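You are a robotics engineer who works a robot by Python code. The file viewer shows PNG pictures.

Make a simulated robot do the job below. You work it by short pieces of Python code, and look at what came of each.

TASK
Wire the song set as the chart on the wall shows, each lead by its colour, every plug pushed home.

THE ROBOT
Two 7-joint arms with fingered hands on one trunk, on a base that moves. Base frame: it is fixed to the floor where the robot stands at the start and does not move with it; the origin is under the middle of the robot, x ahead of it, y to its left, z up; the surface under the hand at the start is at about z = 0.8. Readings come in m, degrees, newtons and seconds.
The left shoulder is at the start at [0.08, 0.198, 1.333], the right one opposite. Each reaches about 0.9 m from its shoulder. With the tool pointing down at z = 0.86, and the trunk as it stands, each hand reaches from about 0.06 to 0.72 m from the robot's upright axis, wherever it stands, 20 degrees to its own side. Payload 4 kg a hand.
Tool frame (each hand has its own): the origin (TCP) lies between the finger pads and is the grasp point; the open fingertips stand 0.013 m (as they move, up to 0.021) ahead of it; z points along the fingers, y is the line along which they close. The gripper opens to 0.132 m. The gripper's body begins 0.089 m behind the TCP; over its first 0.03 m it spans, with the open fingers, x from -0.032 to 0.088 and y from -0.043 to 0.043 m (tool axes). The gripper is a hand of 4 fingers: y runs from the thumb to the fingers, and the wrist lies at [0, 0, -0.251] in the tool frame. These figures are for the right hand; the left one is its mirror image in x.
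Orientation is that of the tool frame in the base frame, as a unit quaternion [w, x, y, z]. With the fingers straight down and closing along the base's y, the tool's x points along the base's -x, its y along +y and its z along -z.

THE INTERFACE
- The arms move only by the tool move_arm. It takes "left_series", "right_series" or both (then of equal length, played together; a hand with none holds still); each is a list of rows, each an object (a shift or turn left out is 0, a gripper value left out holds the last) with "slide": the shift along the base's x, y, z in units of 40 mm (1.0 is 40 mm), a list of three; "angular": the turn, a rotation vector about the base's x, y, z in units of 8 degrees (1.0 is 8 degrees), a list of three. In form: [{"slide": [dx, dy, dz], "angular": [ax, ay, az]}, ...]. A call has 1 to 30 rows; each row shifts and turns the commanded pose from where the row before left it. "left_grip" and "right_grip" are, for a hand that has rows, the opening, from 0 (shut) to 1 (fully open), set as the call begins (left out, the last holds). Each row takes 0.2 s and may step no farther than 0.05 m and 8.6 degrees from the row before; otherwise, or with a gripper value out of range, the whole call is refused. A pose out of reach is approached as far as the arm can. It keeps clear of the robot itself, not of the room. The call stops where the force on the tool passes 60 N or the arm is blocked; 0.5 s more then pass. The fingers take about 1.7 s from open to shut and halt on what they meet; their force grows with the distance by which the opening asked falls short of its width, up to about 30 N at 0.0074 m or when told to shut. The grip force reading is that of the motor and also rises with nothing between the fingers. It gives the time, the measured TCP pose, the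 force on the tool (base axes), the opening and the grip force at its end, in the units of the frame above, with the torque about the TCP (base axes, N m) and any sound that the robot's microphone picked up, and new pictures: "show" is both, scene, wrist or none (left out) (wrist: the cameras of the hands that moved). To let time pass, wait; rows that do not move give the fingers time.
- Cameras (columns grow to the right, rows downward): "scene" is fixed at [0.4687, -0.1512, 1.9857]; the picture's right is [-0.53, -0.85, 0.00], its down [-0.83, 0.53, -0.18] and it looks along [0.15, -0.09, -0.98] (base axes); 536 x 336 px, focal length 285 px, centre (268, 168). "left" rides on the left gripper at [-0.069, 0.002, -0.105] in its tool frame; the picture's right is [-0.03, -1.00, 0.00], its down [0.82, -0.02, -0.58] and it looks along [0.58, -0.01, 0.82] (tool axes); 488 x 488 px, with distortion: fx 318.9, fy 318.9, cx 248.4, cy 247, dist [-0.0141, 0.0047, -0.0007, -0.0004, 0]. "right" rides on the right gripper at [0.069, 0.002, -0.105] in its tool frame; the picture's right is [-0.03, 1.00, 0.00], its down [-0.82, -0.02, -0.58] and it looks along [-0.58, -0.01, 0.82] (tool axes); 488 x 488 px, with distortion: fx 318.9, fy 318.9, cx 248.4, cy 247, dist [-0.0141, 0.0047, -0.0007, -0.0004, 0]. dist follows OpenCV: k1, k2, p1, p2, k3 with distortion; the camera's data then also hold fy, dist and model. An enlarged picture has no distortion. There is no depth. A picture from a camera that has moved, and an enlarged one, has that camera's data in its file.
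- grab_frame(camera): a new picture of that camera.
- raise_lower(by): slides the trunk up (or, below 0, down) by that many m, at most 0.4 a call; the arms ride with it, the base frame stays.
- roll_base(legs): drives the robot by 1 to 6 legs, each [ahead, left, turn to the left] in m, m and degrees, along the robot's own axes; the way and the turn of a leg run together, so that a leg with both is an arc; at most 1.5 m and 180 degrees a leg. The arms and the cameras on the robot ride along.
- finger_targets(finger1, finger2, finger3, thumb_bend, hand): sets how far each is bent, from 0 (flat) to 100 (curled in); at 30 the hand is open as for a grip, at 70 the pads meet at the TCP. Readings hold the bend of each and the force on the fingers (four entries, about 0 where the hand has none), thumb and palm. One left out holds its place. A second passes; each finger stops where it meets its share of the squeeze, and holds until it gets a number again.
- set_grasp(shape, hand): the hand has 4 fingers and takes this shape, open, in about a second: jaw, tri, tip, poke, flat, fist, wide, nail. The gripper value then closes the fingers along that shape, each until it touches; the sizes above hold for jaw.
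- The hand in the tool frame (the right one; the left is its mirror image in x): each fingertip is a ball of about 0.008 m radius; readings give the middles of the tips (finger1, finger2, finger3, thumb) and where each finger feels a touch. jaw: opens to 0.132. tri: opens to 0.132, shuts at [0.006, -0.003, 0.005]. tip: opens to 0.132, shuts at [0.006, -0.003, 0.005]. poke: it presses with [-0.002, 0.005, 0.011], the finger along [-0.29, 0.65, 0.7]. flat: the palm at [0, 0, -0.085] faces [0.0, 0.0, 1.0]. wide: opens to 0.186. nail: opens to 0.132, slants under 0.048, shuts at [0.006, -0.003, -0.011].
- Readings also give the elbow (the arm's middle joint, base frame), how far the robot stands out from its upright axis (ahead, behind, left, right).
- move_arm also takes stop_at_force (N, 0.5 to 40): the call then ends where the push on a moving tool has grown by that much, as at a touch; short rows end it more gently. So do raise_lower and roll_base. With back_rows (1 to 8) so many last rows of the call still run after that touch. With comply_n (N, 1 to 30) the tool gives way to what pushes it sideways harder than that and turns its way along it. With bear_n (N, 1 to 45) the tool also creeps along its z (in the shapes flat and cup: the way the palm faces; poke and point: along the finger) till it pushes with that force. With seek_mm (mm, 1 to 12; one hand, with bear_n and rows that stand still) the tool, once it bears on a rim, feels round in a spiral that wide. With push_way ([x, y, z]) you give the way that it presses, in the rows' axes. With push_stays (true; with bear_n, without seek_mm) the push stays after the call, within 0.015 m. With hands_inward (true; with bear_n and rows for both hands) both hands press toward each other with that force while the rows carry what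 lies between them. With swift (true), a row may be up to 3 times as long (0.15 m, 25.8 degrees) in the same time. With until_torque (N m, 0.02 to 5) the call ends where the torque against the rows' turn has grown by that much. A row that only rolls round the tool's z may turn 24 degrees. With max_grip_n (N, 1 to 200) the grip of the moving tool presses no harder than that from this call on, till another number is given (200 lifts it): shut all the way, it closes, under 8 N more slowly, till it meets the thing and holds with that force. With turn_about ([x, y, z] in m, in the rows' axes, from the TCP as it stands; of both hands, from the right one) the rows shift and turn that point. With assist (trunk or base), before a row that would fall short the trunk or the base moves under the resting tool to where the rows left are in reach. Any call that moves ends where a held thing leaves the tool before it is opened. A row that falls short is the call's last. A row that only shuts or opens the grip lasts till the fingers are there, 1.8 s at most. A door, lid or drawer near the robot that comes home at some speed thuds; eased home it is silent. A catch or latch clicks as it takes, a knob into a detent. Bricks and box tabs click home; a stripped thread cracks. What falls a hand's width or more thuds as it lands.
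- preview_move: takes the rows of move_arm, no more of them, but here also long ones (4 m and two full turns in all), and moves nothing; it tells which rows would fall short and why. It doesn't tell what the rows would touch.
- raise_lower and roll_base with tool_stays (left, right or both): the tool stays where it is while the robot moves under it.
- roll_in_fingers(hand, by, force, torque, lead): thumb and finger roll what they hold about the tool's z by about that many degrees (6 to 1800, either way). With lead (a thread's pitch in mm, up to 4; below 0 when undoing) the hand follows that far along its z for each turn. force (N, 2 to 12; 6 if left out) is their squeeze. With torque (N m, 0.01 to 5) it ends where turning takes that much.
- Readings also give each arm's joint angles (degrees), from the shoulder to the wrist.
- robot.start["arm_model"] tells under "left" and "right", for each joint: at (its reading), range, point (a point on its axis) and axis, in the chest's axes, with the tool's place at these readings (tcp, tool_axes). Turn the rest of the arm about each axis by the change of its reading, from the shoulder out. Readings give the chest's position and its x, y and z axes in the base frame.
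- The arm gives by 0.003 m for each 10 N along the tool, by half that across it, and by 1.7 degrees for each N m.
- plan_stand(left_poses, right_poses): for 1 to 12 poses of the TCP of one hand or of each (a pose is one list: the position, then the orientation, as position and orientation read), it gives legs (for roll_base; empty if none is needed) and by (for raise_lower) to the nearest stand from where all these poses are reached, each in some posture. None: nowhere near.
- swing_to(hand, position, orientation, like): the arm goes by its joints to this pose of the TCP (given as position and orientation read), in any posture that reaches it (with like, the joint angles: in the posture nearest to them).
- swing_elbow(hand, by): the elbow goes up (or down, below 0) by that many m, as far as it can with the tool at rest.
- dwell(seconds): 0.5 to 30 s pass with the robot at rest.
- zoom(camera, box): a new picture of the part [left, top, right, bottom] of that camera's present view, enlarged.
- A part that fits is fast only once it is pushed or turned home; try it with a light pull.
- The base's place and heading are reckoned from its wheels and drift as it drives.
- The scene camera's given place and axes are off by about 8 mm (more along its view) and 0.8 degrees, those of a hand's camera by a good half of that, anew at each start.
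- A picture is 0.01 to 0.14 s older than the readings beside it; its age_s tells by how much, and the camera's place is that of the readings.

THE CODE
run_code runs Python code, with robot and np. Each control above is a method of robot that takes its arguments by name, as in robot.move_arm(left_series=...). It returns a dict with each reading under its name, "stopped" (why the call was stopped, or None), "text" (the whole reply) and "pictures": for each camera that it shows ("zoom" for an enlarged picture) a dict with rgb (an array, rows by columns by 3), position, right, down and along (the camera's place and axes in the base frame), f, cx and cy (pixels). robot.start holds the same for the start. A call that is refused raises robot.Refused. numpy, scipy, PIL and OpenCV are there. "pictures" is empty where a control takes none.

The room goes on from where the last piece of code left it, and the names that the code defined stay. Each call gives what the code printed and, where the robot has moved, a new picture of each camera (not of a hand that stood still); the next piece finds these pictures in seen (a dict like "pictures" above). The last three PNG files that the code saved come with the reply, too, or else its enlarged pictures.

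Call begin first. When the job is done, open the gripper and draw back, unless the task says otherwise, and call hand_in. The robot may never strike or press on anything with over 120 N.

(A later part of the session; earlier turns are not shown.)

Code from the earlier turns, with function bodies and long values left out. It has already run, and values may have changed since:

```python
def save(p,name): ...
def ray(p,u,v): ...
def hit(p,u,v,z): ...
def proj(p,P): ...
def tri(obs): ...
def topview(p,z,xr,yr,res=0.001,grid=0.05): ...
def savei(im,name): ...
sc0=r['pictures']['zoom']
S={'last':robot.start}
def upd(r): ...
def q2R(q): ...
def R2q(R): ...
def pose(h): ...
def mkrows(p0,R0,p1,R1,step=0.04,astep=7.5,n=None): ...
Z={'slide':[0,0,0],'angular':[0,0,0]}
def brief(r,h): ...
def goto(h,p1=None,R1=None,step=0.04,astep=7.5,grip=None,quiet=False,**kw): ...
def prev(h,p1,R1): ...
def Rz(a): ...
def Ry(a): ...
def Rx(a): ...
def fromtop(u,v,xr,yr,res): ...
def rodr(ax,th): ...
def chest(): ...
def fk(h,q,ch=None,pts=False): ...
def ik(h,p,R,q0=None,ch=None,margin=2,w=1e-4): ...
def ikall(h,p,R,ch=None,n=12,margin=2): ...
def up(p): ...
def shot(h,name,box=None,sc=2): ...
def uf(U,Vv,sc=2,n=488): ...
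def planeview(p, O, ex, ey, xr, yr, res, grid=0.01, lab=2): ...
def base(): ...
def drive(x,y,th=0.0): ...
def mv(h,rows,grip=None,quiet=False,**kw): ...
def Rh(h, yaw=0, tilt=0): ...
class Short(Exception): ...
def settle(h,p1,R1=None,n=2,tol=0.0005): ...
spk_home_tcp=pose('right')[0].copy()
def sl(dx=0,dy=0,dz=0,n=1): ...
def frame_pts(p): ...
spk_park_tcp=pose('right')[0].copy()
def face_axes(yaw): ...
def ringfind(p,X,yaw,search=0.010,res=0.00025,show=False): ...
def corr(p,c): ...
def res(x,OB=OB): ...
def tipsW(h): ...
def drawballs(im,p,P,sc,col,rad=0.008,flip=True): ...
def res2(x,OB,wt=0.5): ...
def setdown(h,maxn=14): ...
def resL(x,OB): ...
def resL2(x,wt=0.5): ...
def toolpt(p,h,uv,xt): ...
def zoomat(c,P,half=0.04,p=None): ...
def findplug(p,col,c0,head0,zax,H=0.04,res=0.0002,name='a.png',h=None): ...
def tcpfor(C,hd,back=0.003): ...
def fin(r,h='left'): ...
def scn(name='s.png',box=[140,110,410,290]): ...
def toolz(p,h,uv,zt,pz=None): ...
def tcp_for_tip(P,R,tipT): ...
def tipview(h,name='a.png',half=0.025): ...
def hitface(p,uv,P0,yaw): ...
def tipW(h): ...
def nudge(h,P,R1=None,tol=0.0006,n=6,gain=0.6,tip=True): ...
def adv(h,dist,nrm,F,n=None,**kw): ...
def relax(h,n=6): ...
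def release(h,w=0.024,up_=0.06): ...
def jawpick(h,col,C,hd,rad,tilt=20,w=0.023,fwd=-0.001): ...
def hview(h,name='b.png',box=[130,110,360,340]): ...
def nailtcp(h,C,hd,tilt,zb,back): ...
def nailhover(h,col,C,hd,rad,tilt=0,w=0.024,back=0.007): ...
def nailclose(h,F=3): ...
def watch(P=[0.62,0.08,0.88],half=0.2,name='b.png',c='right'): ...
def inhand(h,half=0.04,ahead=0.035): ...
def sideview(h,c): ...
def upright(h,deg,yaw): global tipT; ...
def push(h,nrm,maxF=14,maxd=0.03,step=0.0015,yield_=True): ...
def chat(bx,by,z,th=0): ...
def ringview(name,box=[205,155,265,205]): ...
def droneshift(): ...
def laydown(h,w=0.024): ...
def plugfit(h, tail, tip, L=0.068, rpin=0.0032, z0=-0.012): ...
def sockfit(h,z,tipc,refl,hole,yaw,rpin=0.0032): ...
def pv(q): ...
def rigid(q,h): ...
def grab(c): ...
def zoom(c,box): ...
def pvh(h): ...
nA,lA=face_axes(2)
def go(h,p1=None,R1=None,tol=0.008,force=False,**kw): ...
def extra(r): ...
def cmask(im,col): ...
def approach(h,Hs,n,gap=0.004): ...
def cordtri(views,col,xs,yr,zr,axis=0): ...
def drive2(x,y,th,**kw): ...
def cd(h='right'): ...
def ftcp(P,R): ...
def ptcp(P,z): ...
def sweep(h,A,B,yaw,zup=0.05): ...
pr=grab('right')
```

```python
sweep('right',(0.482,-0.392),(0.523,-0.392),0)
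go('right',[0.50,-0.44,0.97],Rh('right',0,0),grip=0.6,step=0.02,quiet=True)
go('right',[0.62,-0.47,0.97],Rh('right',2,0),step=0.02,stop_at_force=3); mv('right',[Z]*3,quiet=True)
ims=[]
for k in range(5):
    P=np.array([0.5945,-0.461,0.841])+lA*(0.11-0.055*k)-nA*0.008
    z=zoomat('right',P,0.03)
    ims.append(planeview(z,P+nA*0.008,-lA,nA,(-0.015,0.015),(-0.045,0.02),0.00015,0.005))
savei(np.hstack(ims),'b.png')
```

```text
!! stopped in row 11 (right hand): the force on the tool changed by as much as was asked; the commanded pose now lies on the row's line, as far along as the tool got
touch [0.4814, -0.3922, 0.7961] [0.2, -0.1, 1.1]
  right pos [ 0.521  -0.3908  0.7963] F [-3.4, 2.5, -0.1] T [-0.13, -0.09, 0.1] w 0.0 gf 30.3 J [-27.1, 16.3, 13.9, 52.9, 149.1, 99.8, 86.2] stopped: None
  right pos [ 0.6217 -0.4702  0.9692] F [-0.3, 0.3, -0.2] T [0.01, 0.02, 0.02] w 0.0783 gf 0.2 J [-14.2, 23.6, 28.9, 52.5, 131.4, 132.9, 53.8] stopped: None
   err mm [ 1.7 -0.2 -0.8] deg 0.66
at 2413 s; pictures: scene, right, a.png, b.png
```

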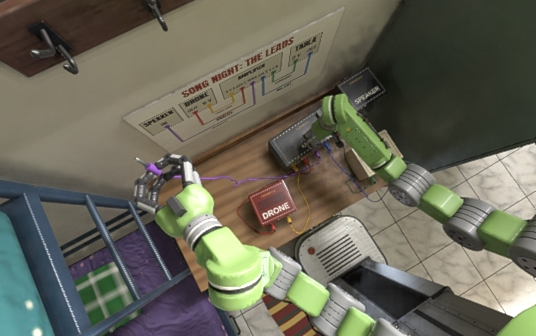

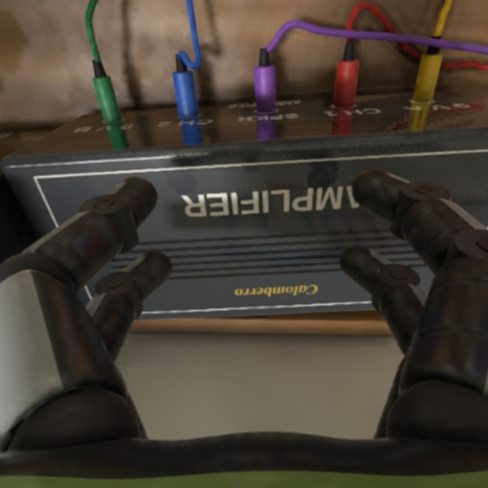

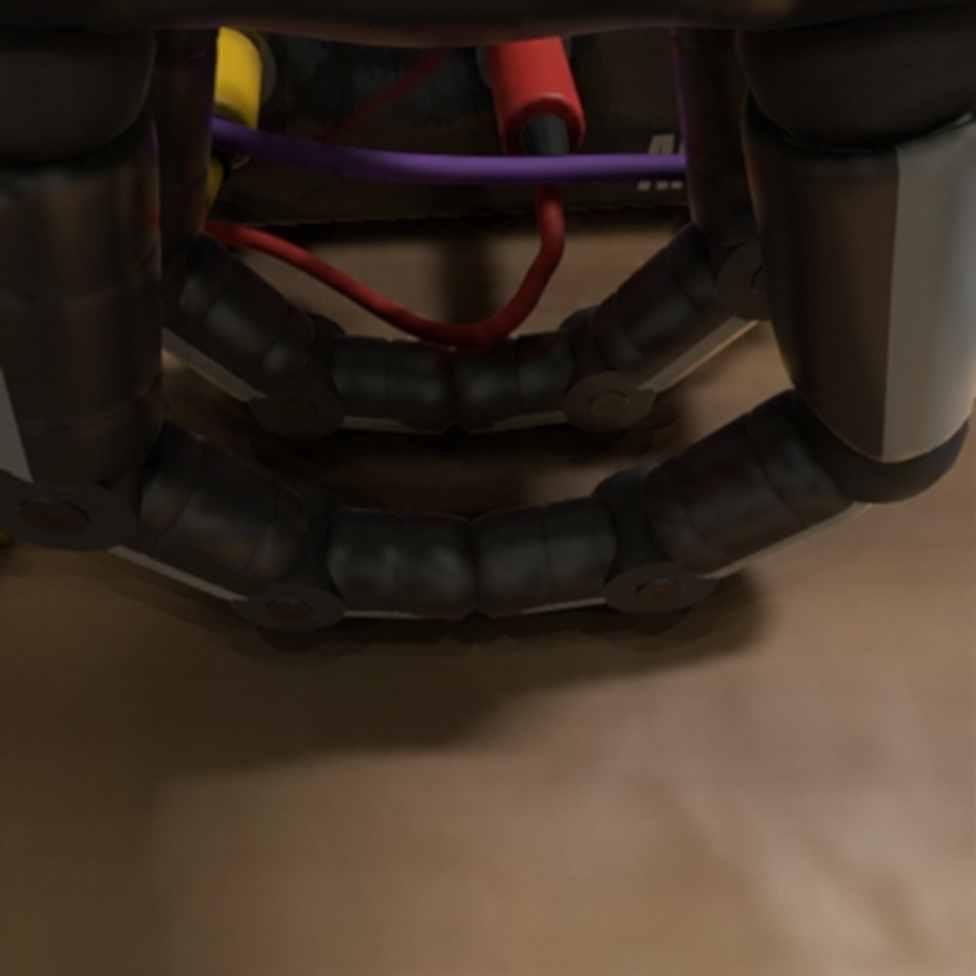

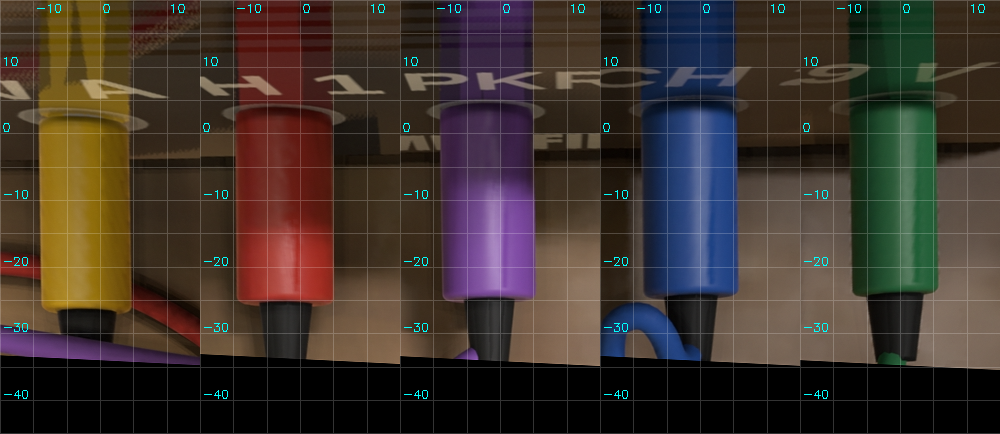

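```python
go('right',[0.42,-0.41,0.98],Rh('right',0,0),grip=1.0,step=0.02); mv('right',[Z]*3,quiet=True)
pr=grab('right'); prfoot=pr
savei(topview(pr,0.803,(0.32,0.62),(-0.60,-0.22),0.0004,0.05),'b.png')
print(spk_park_tcp,spk_home_tcp,S['last']['chest position'],S['last']['trunk travel left (down, up)'])
for P,y,t in [([0.52,-0.50,1.08],-40,10),([0.60,-0.60,1.10],-80,0),([0.681,-0.698,1.07],-89.6,0),([0.681,-0.698,1.008],-89.6,0),([0.681,-0.698,1.137],-89.6,0),([0.55,-0.55,1.137],-92,0),([0.46,-0.42,1.137],-93.6,0),([0.46,-0.42,1.005],-93.6,0)]:
    q,e,a=ik('right',np.array(P),Rh('right',y,t),q0=np.array([0,10,50,50,120,150,120.]),ch=chat(0.03,-0.404,1.425)); print(P,q.round(0),round(e,4),round(a,1))
```

```text
  right pos [ 0.417  -0.4099  0.9803] F [0.7, -0.2, 0.5] T [0.04, -0.01, -0.02] w 0.1319 gf 0.1 J [-31.7, -19.8, 54.9, 79.5, 116.0, 152.6, 57.1] stopped: None
   err mm [-3.   0.1  0.3] deg 0.38
[ 0.6812 -0.6976  1.0082] [ 0.4856 -0.4082  1.0051] [0.0315, -0.403, 1.4119] [-0.821, 0.019]
[0.52, -0.5, 1.08] [-19. -19.  79.  58. 110. 148.  84.] 0.0 0.0
[0.6, -0.6, 1.1] [  0.   8.  67.  40. 114. 155. 103.] 0.0 0.0
[0.681, -0.698, 1.07] [ 10.  38.  31.  37. 129. 135. 119.] 0.0 0.0
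[0.681, -0.698, 1.008] [ 10.  38.  24.  36. 138. 123. 127.] 0.0 0.0
[0.681, -0.698, 1.137] [ 10.  41.  40.  32. 120. 147. 110.] 0.0 0.0
[0.55, -0.55, 1.137] [ -6.  -6.  91.  33. 108. 162. 116.] 0.0 0.0
[0.46, -0.42, 1.137] [-27. -24.  93.  53. 108. 162. 138.] 0.0147 4.2
[0.46, -0.42, 1.005] [-27. -12.  52.  76. 113. 156. 143.] 0.0 0.0
at 2418 s; pictures: scene, right, b.png
```

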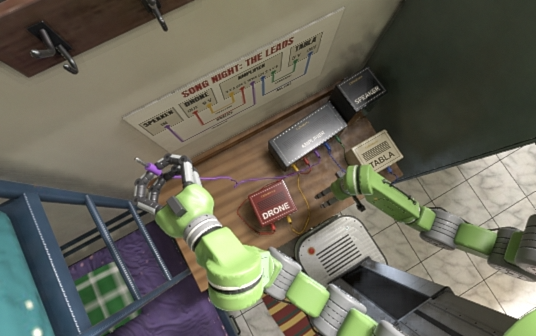

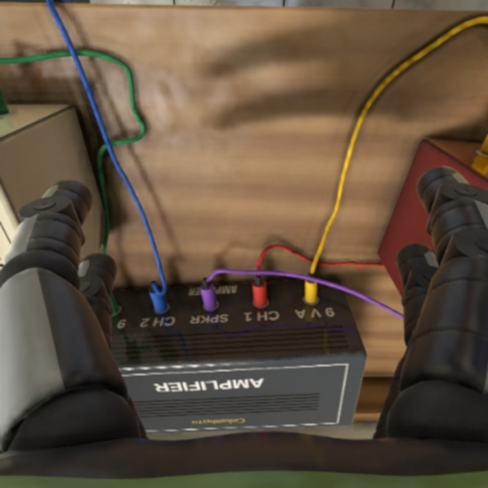

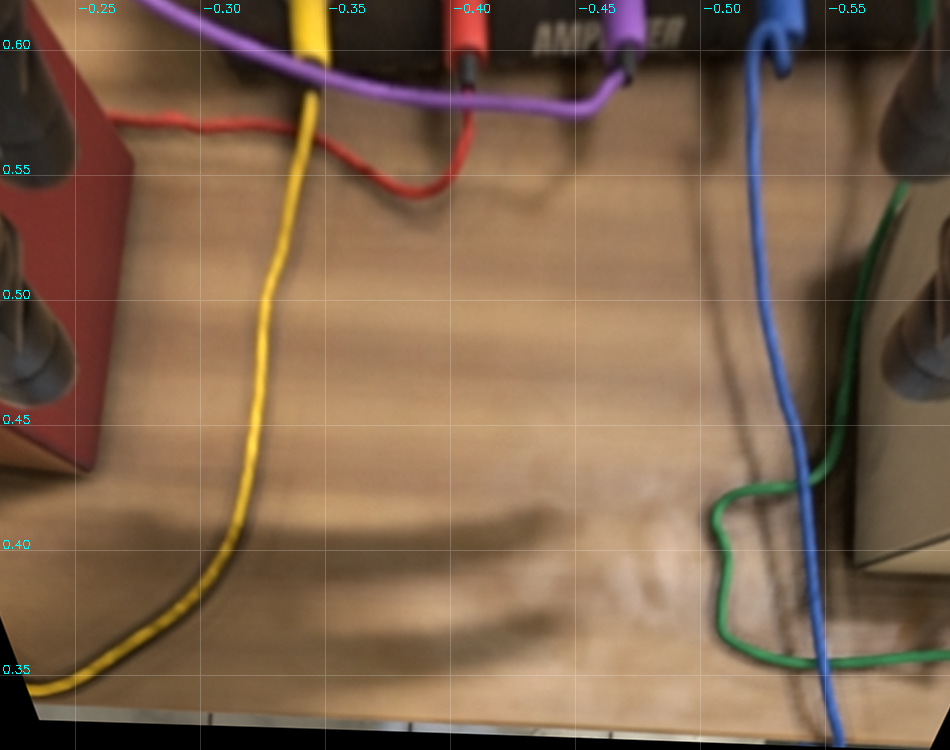

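```python
r=upd(robot.raise_lower(by=0.012,tool_stays='left')); print(r['chest position'])
go('right',[0.52,-0.48,1.06],Rh('right',-40,5),step=0.025)
go('right',[0.60,-0.58,1.11],Rh('right',-80,0),step=0.025)
upd(robot.set_grasp(shape='wide',hand='right'))
mv('right',[Z]*4,grip=0.155/0.186)
go('right',[0.675,-0.64,1.12],Rh('right',-89.6,0),step=0.02); mv('right',[Z]*3,quiet=True)
pr=grab('right')
savei(topview(pr,1.016,(0.58,0.78),(-0.80,-0.58),0.0003,0.02),'b.png')
```

```text
[0.0303, -0.4025, 1.4207]
  right pos [ 0.5229 -0.4823  1.0572] F [-0.1, 0.2, 0.2] T [0.03, 0.07, 0.03] w 0.1319 gf 0.1 J [-18.9, -10.3, 65.7, 61.9, 110.5, 153.1, 82.5] stopped: None
   err mm [ 2.9 -2.3 -2.8] deg 0.63
  right pos [ 0.5971 -0.5782  1.1134] F [0.2, -0.5, -0.4] T [-0.02, -0.02, -0.03] w 0.1319 gf 0.1 J [-2.6, 7.2, 72.6, 34.5, 117.1, 151.2, 109.7] stopped: None
   err mm [-2.9  1.8  3.4] deg 0.25
  right pos [ 0.598  -0.5783  1.1118] F [-0.7, -0.1, 0.5] T [-0.02, 0.02, -0.02] w 0.1537 gf 0.1 J [-2.7, 7.2, 72.4, 34.7, 117.1, 151.2, 109.7] stopped: None
  right pos [ 0.6752 -0.6391  1.1193] F [-0.7, -1.2, 0.7] T [0.01, 0.0, -0.07] w 0.1536 gf 0.0 J [3.8, 33.5, 46.4, 30.7, 124.4, 142.1, 119.8] stopped: None
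   err mm [ 0.2  0.9 -0.7] deg 0.75
at 2429 s; pictures: scene, right, b.png
```

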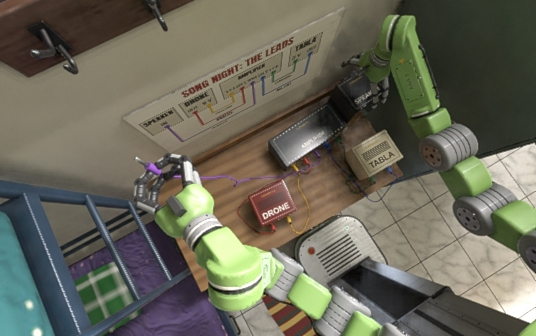

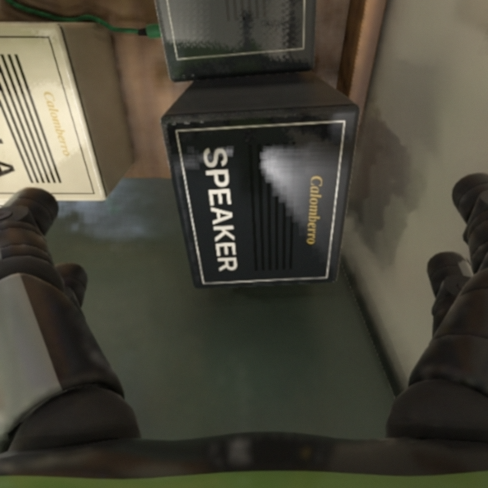

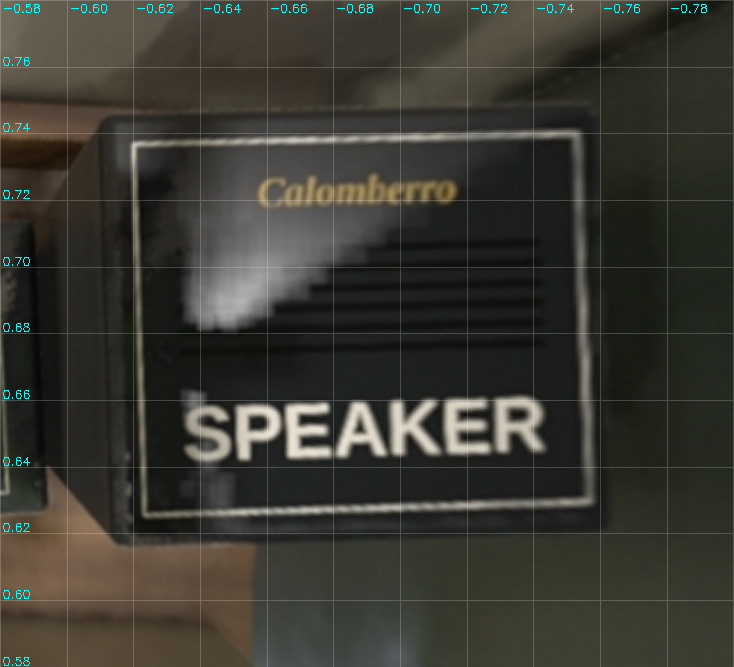

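```python
Rs=Rh('right',-88.3,0)
go('right',[0.683,-0.688,1.06],Rs,step=0.012,stop_at_force=4)
nudge('right',[0.683,-0.688,1.04],Rs,tip=False,tol=0.0015)
go('right',[0.683,-0.688,1.004],Rs,step=0.006,stop_at_force=4)
hview('right','a.png',[0,0,488,488])
r=mv('right',[Z]*10,grip=0,max_grip_n=200); fin(r,'right'); print(r['right_touch'])
r=mv('right',sl(dz=0.016,n=4)+[Z]*3); fin(r,'right'); print(r['right_ft_torque'])
```

```text
right pos [ 0.6822 -0.6876  1.0589] F [0.6, -0.6, -0.2] T [-0.01, 0.02, 0.03] w 0.1536 gf 0.0 J [8.6, 37.3, 33.0, 33.2, 133.2, 130.0, 123.1] stopped: None
   err mm [-0.8  0.4 -1.1] deg 0.58
  nudged [ 0.6843 -0.6877  1.0404] err [1.3 0.3 0.4] ang 0.14 n 1 F [0.1, 0.1, 0.0]
  right pos [ 0.6815 -0.6875  1.0035] F [-0.8, 0.4, 0.5] T [-0.03, 0.02, -0.03] w 0.1536 gf 0.0 J [8.6, 38.4, 24.3, 35.2, 138.6, 121.1, 128.1] stopped: None
   err mm [-1.5  0.5 -0.5] deg 0.14
  right pos [ 0.6819 -0.6873  1.0046] F [-0.9, -0.8, 2.8] T [0.04, -0.03, 0.03] w 0.1272 gf 29.8 J [8.6, 38.3, 24.5, 35.4, 138.7, 121.1, 128.0] stopped: None
   mean [0.0, -0.28, 1.84] ff [31.9, 33.2, 30.4, 0.0, 34.5, 0.0] tips [[0.0175, 0.0721, 0.0047], [-0.0183, 0.0714, 0.0053], [-0.0184, -0.0685, 0.006], [0.0186, -0.0688, 0.0061]]
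[[0.0187, 0.0665, -0.0032], [-0.0173, 0.0671, -0.0138], [-0.0179, -0.0633, 0.0051], [0.0195, -0.0626, -0.0149]]
  right pos [ 0.6819 -0.6879  1.0205] F [-0.6, -0.2, -20.9] T [-0.02, -0.01, 0.01] w 0.1272 gf 30.6 J [8.5, 36.8, 28.0, 36.0, 135.9, 125.5, 125.4] stopped: None
   mean [-0.06, -0.08, -21.24] ff [32.3, 34.3, 32.0, 0.1, 32.9, 0.0] tips [[0.0175, 0.0721, 0.0047], [-0.0183, 0.0714, 0.0053], [-0.0184, -0.0685, 0.006], [0.0186, -0.0688, 0.0061]]
[-0.02, -0.01, 0.01]
at 2442 s; pictures: scene, right, a.png
```

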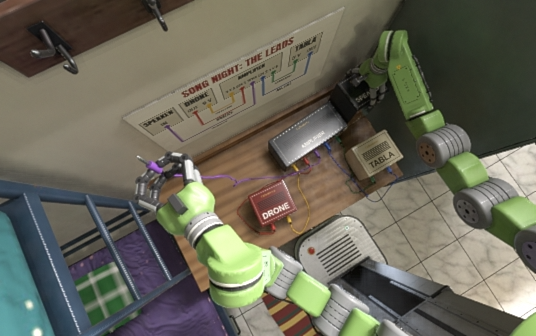

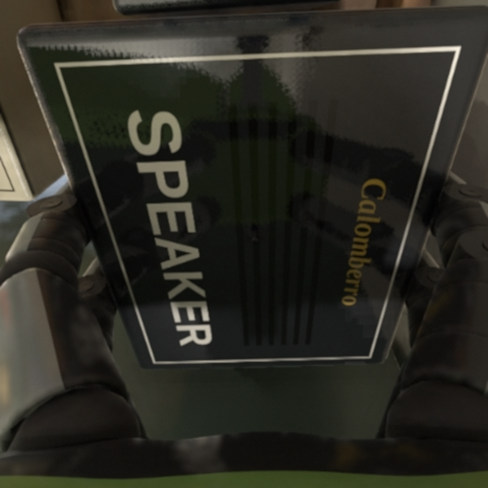

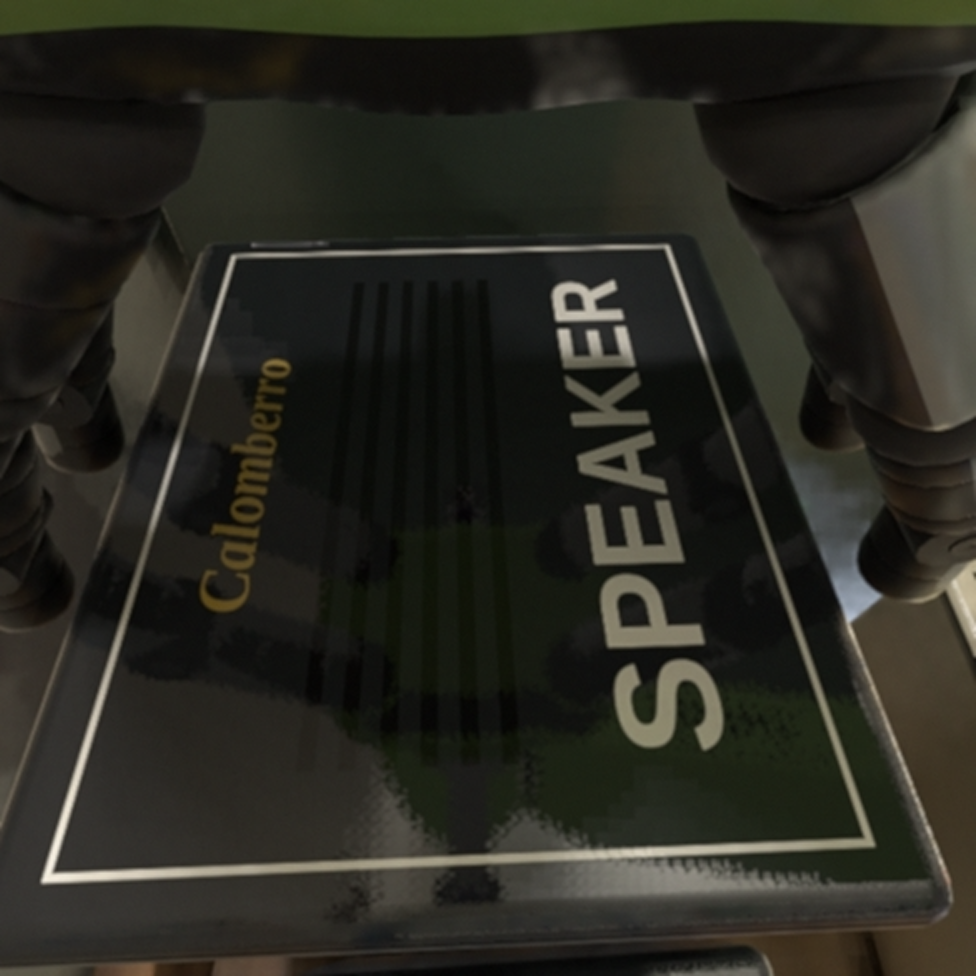

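```python
go('right',[0.68,-0.691,1.09],Rs,step=0.006,stop_at_force=5)
go('right',[0.675,-0.691,1.145],Rs,step=0.006,stop_at_force=5)
r=mv('right',[Z]*3); fin(r,'right')
Rs2=Rh('right',-92,0)
go('right',[0.61,-0.58,1.145],Rh('right',-90,0),step=0.008,stop_at_force=5)
go('right',[0.55,-0.49,1.14],Rs2,step=0.008,stop_at_force=5)
r=mv('right',[Z]*3); fin(r,'right')
scn('s.png',[250,80,430,240])
```

```text
right pos [ 0.68   -0.6912  1.09  ] F [0.0, -0.3, -22.2] T [0.01, 0.04, -0.01] w 0.1271 gf 29.8 J [8.9, 36.1, 38.9, 33.7, 127.0, 138.7, 116.3] stopped: None
   err mm [ 0.  -0.2  0. ] deg 0.11
  right pos [ 0.6774 -0.6911  1.144 ] F [-0.4, 0.1, -21.1] T [0.01, -0.01, 0.02] w 0.1271 gf 30.0 J [8.9, 36.8, 47.8, 28.6, 119.8, 147.7, 109.2] stopped: None
   err mm [ 2.4 -0.1 -1. ] deg 0.37
  right pos [ 0.6751 -0.6912  1.1445] F [0.0, 0.3, -21.7] T [-0.01, 0.03, 0.04] w 0.1271 gf 30.1 J [8.9, 36.8, 47.8, 28.6, 119.8, 147.7, 109.3] stopped: None
   mean [-0.11, 0.09, -21.67] ff [32.7, 33.9, 32.4, 0.0, 32.1, 0.0] tips [[0.0175, 0.0721, 0.0047], [-0.0175, 0.0711, 0.0054], [-0.0184, -0.0685, 0.006], [0.0186, -0.0688, 0.0061]]
  right pos [ 0.6124 -0.5811  1.1433] F [0.1, 0.1, -21.9] T [-0.04, 0.01, 0.0] w 0.1267 gf 30.3 J [-2.5, 12.3, 77.7, 24.6, 116.6, 151.8, 118.8] stopped: None
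   err mm [ 2.4 -1.1 -1.7] deg 0.34
  right pos [ 0.5465 -0.4869  1.1445] F [0.1, 0.6, -22.3] T [-0.05, 0.04, 0.02] w 0.1267 gf 30.7 J [-14.7, -3.5, 90.9, 29.2, 110.6, 158.7, 127.4] stopped: None
   err mm [-3.5  3.1  4.5] deg 0.37
  right pos [ 0.5477 -0.4905  1.1412] F [0.7, -0.6, -21.5] T [-0.02, 0.03, 0.01] w 0.1267 gf 30.8 J [-14.4, -3.6, 90.4, 29.7, 110.9, 158.4, 127.4] stopped: None
   mean [0.13, -0.06, -21.64] ff [32.9, 33.7, 33.0, 0.0, 32.1, 0.0] tips [[0.0167, 0.0707, 0.005], [-0.0175, 0.0711, 0.0054], [-0.0184, -0.0685, 0.006], [0.0186, -0.0688, 0.0061]]
at 2461 s; pictures: scene, right, s.png
```

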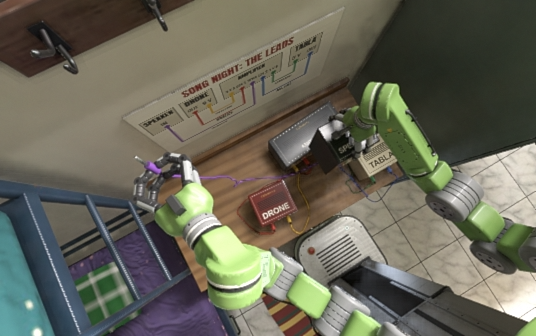

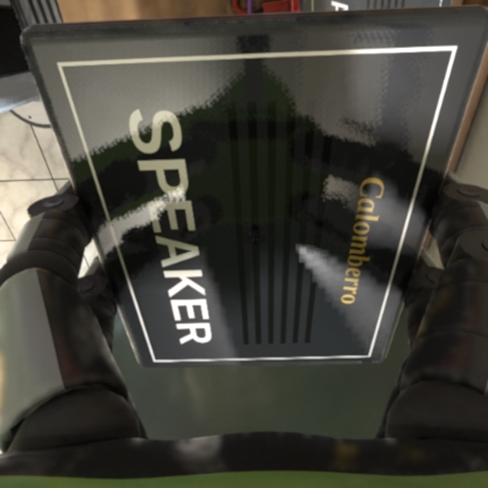

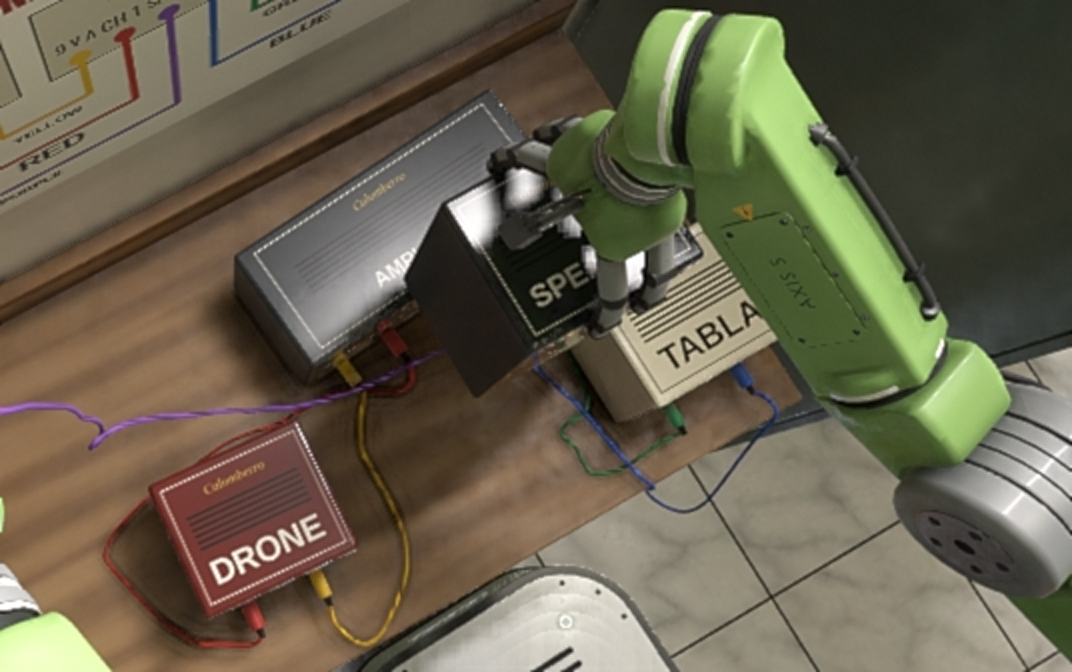

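```python
for P in [[0.52,-0.46,1.135],[0.49,-0.44,1.10],[0.462,-0.416,1.065]]:
    q,e,a=ik('right',np.array(P),Rs2); print(P,q.round(0),round(e,4),round(a,1))
go('right',[0.52,-0.46,1.135],Rs2,step=0.008,stop_at_force=5)
go('right',[0.49,-0.44,1.10],Rs2,step=0.008,stop_at_force=5)
go('right',[0.460,-0.416,1.065],Rs2,step=0.008,stop_at_force=4)
go('right',[0.460,-0.416,1.03],Rs2,step=0.005,stop_at_force=3)
r=mv('right',[Z]*3); fin(r,'right')
scn('s.png',[280,130,380,215])
now=zoom('scene',[270,120,380,220])
a=topview(sc0,1.016,(0.36,0.62),(-0.56,-0.26),0.0006,0.05); b=topview(now,1.041,(0.36,0.62),(-0.56,-0.26),0.0006,0.05)
savei(np.hstack([a,b]),'a.png')
```

```text
[0.52, -0.46, 1.135] [-19. -10.  92.  35. 110. 159. 131.] 0.0 0.0
[0.49, -0.44, 1.1] [-23. -17.  88.  46. 112. 157. 137.] 0.0 0.0
[0.462, -0.416, 1.065] [-28. -21.  80.  55. 115. 153. 145.] 0.0 0.0
  right pos [ 0.5203 -0.46    1.1361] F [0.0, 0.0, -21.8] T [0.02, 0.04, 0.0] w 0.1267 gf 29.9 J [-19.3, -10.6, 92.7, 35.4, 109.4, 159.9, 130.9] stopped: None
   err mm [0.3 0.  1.1] deg 0.16
  right pos [ 0.4881 -0.4401  1.0993] F [-0.3, 0.0, -20.6] T [-0.04, 0.04, 0.01] w 0.1267 gf 30.4 J [-23.3, -17.7, 89.2, 45.2, 111.2, 157.9, 136.2] stopped: None
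   err mm [-1.9 -0.1 -0.7] deg 0.17
  right pos [ 0.4608 -0.415   1.0644] F [-0.3, -0.4, -20.8] T [-0.01, 0.05, 0.03] w 0.1266 gf 29.6 J [-28.1, -20.9, 81.1, 55.6, 113.4, 155.4, 143.4] stopped: None
   err mm [ 0.8  1.  -0.6] deg 0.13
  right pos [ 0.4602 -0.4166  1.0307] F [0.0, 0.6, -22.3] T [-0.02, 0.07, 0.01] w 0.1266 gf 30.0 J [-27.8, -19.3, 71.5, 61.6, 118.4, 149.9, 147.9] stopped: None
   err mm [ 0.2 -0.6  0.7] deg 0.17
  right pos [ 0.4603 -0.4165  1.0312] F [-0.7, -0.3, -22.1] T [-0.01, 0.05, 0.01] w 0.1266 gf 29.6 J [-27.8, -19.4, 71.5, 61.7, 118.4, 149.9, 147.9] stopped: None
   mean [-0.11, -0.05, -21.89] ff [32.7, 33.2, 33.4, 0.1, 32.5, 0.1] tips [[0.0167, 0.0707, 0.005], [-0.0175, 0.0711, 0.0054], [-0.0184, -0.0685, 0.006], [0.0186, -0.0688, 0.0061]]
at 2472 s; pictures: scene, right, s.png, a.png
```

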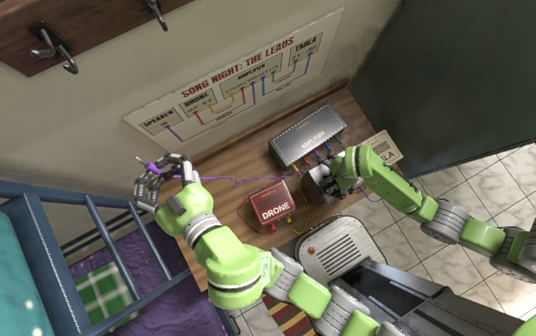

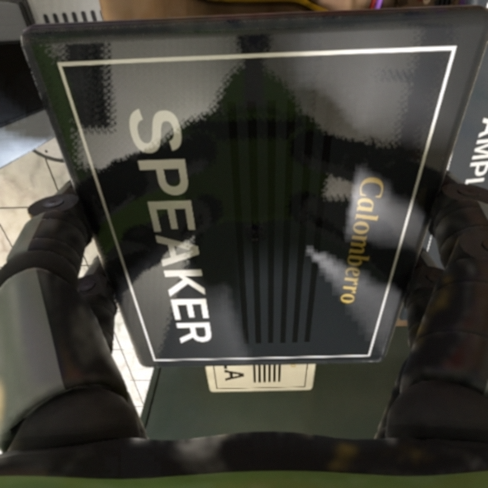

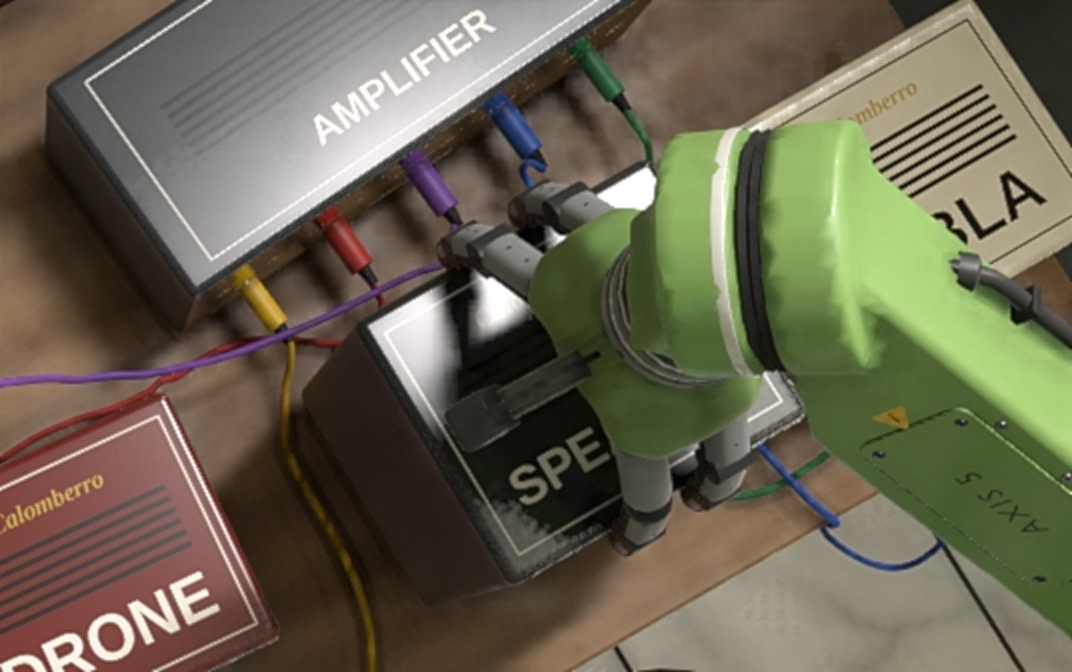

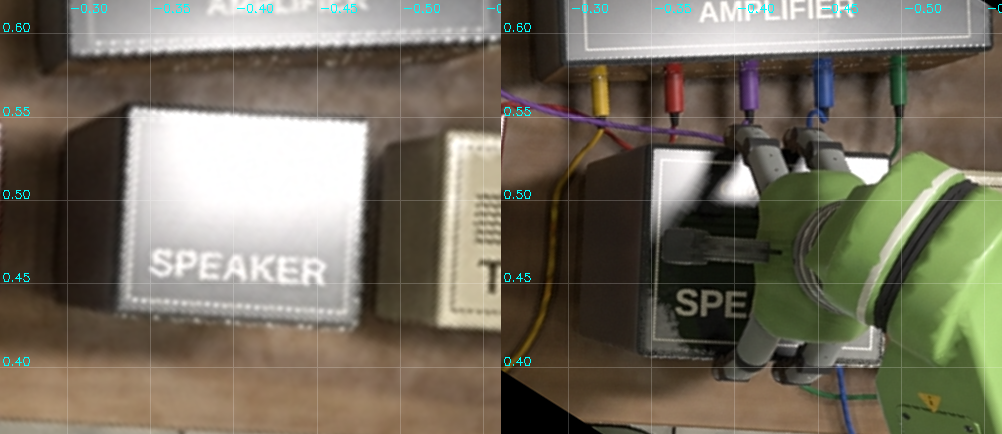

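```python
r=mv('right',sl(dz=-0.024,n=10),stop_at_force=4)
r=mv('right',[Z]*3); print(r['right_mean force'])
r=setdown('right')
print(r['right_position'],r['right_ft_torque'])
scn('s.png',[280,130,380,215])
```

```text
right pos [ 0.4611 -0.4163  1.0083] F [-0.1, -0.2, -18.4] T [0.08, 0.09, -0.03] w 0.1266 gf 30.2 J [-27.7, -17.9, 65.5, 64.5, 121.8, 145.7, 151.1] stopped: None
  right pos [ 0.4609 -0.4158  1.0085] F [2.0, -1.5, -16.7] T [-0.01, 0.03, -0.04] w 0.1266 gf 30.4 J [-27.8, -17.9, 65.5, 64.5, 121.8, 145.8, 151.2] stopped: None
[0.55, -1.59, -17.27]
[0.4626, -0.4172, 1.0087] [1.39, -3.34, -10.39] [0.06, 0.25, 0.04]
[0.4615, -0.419, 1.0065] [1.31, -4.08, -6.18] [0.12, 0.28, 0.03]
[0.4615, -0.419, 1.0065] [0.28, -2.55, -1.69] [0.04, 0.32, 0.08]
[0.4616, -0.419, 1.0064] [-0.64, -1.58, 2.49] [0.09, 0.34, 0.03]
[0.4616, -0.419, 1.0064] [0.09, 0.34, 0.03]
at 2478 s; pictures: scene, right, s.png
```

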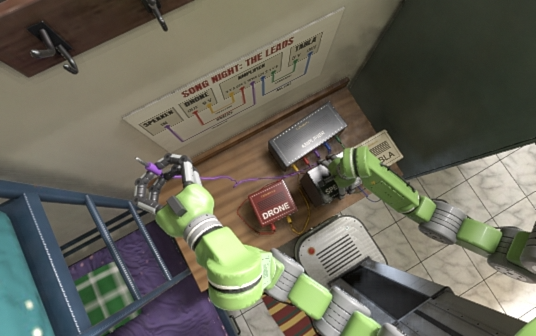

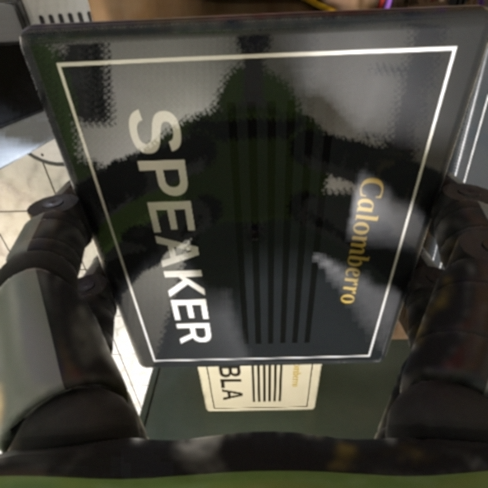

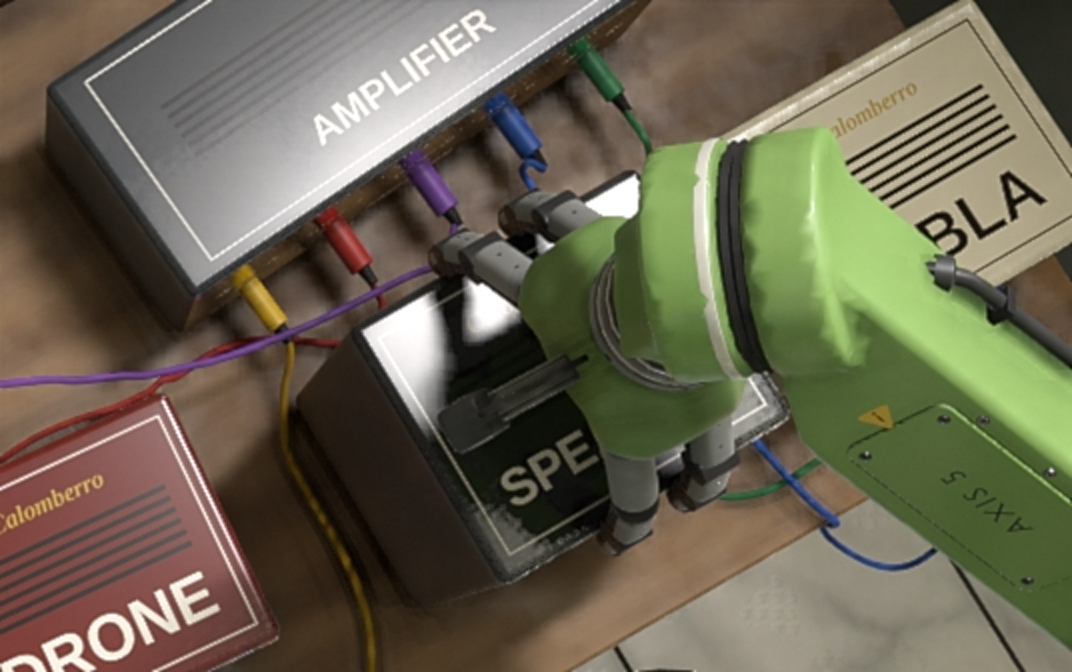

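```python
r=mv('right',sl(dz=0.0006)+[Z]*2,quiet=True)
r=mv('right',[Z]*8,grip=0.155/0.186); fin(r,'right')
r=mv('right',sl(dz=0.04,n=6),stop_at_force=4)
go('right',[0.44,-0.46,1.08],Rh('right',-70,10),step=0.015)
upd(robot.set_grasp(shape='jaw',hand='right'))
go('right',[0.40,-0.50,1.08],Rh('right',-10,20),grip=1.0,step=0.02)
now=zoom('scene',[270,120,380,220])
a=topview(sc0,1.016,(0.36,0.62),(-0.56,-0.26),0.0006,0.05); b=topview(now,1.016,(0.36,0.62),(-0.56,-0.26),0.0006,0.05)
savei(np.hstack([a,b]),'a.png')
scn('s.png',[280,130,380,215])
```

```text
right pos [ 0.4617 -0.4182  1.0085] F [0.1, 0.1, 0.4] T [0.0, -0.03, -0.01] w 0.1554 gf 0.1 J [-27.3, -17.3, 65.0, 64.4, 121.9, 146.1, 150.5] stopped: None
   mean [-0.5, -0.59, -2.44] ff [0.0, 0.0, 0.1, 0.1, 0.0, 0.1] tips [[0.0184, 0.085, -0.0026], [-0.0179, 0.0854, -0.0017], [-0.0178, -0.086, -0.0018], [0.0184, -0.0854, -0.0022]]
  right pos [ 0.4608 -0.4175  1.0396] F [1.7, -0.9, 0.3] T [-0.03, -0.01, -0.03] w 0.1554 gf 0.1 J [-27.2, -18.9, 72.5, 61.0, 116.6, 152.5, 145.2] stopped: None
  right pos [ 0.4395 -0.4597  1.0795] F [-0.4, -0.4, -0.4] T [0.0, -0.03, -0.05] w 0.1554 gf 0.1 J [-30.2, -33.5, 93.3, 55.2, 100.7, 157.1, 117.8] stopped: None
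   err mm [-0.5  0.3 -0.5] deg 0.58
  right pos [ 0.4004 -0.5001  1.0805] F [0.5, -0.2, 0.3] T [-0.01, -0.03, 0.01] w 0.1318 gf 0.2 J [-29.3, -59.7, 83.6, 97.6, 117.9, 133.0, 74.7] stopped: None
   err mm [ 0.4 -0.1  0.5] deg 0.33
at 2490 s; pictures: scene, right, a.png, s.png
```

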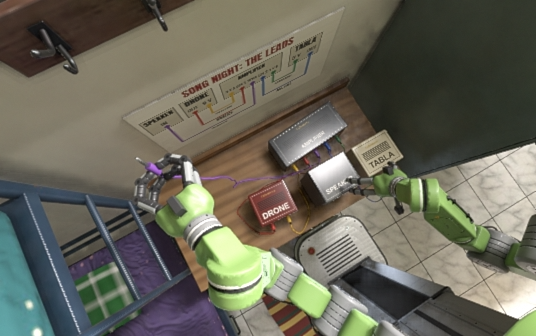

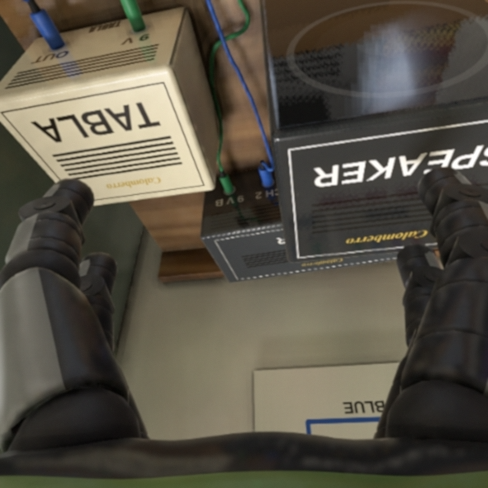

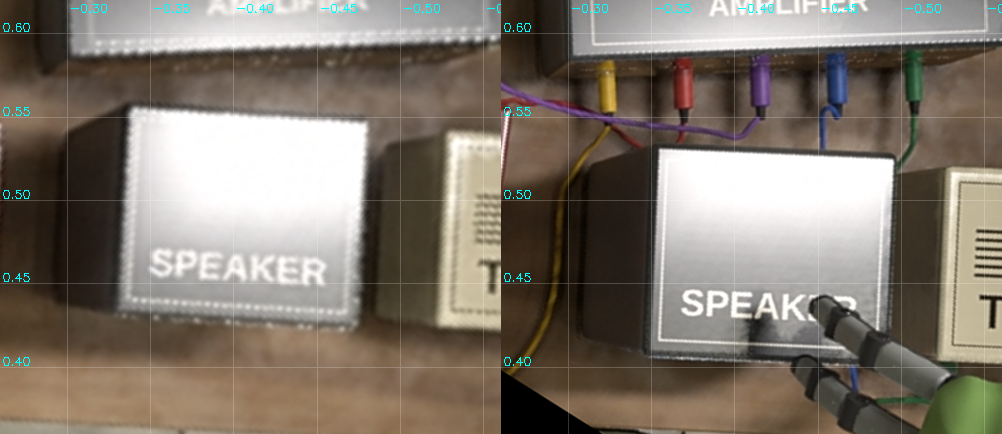

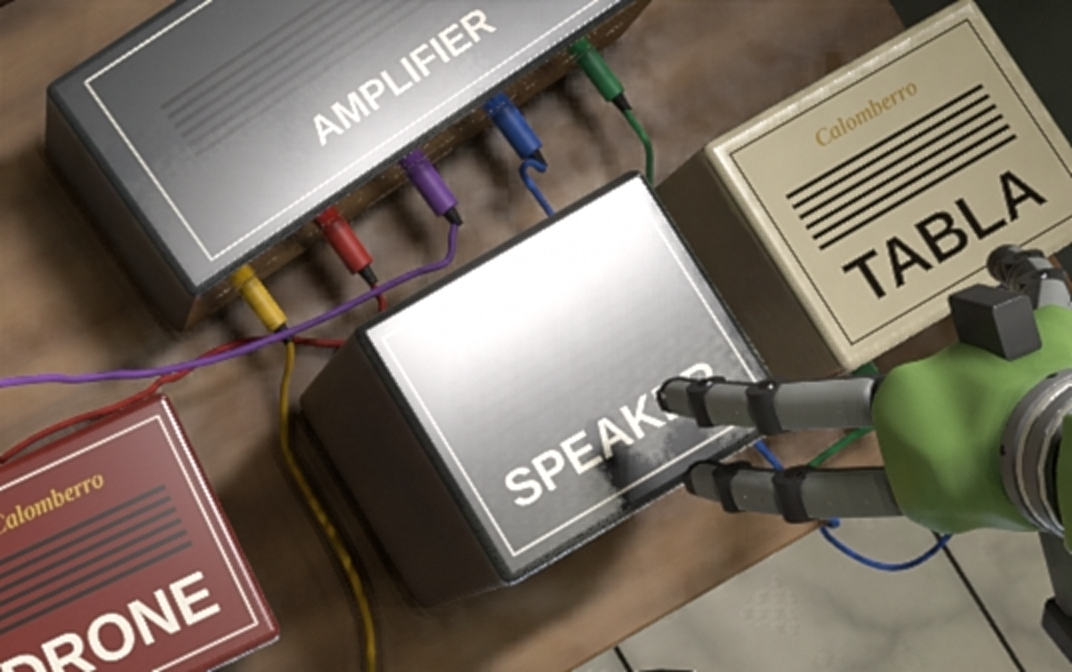

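```python
r=drive2(-0.15,-0.41,0); print(r['left_ft_force'])
scn('a.png',[180,130,400,300])
r=drive2(-0.30,-0.43,0); print(r['left_ft_force'])
p,R=pose('left')
go('left',[0.25,-0.06,1.39],Rh('left',15,62),step=0.008,stop_at_force=3)
scn('s.png',[200,130,420,336])
```

```text
base [-0.154, -0.411, -0.2] None [0.461, -0.0146, 1.4599] [0.2187, -0.5061, 1.0826]
[0.2, 0.4, 0.4]
base [-0.2967, -0.4294, 0.2] None [0.3132, -0.0331, 1.4607] [0.0742, -0.5256, 1.0822]
[0.0, -0.1, 0.4]
  left pos [ 0.253  -0.0601  1.3919] F [-0.1, 1.2, -0.8] T [-0.01, 0.01, 0.0] w 0.0021 gf 30.0 J [23.8, 8.9, 57.8, 104.4, 134.1, 140.4, 34.1] stopped: None
   err mm [ 3.  -0.1  1.9] deg 0.14
at 2500 s; pictures: scene, right, left, a.png, s.png
```

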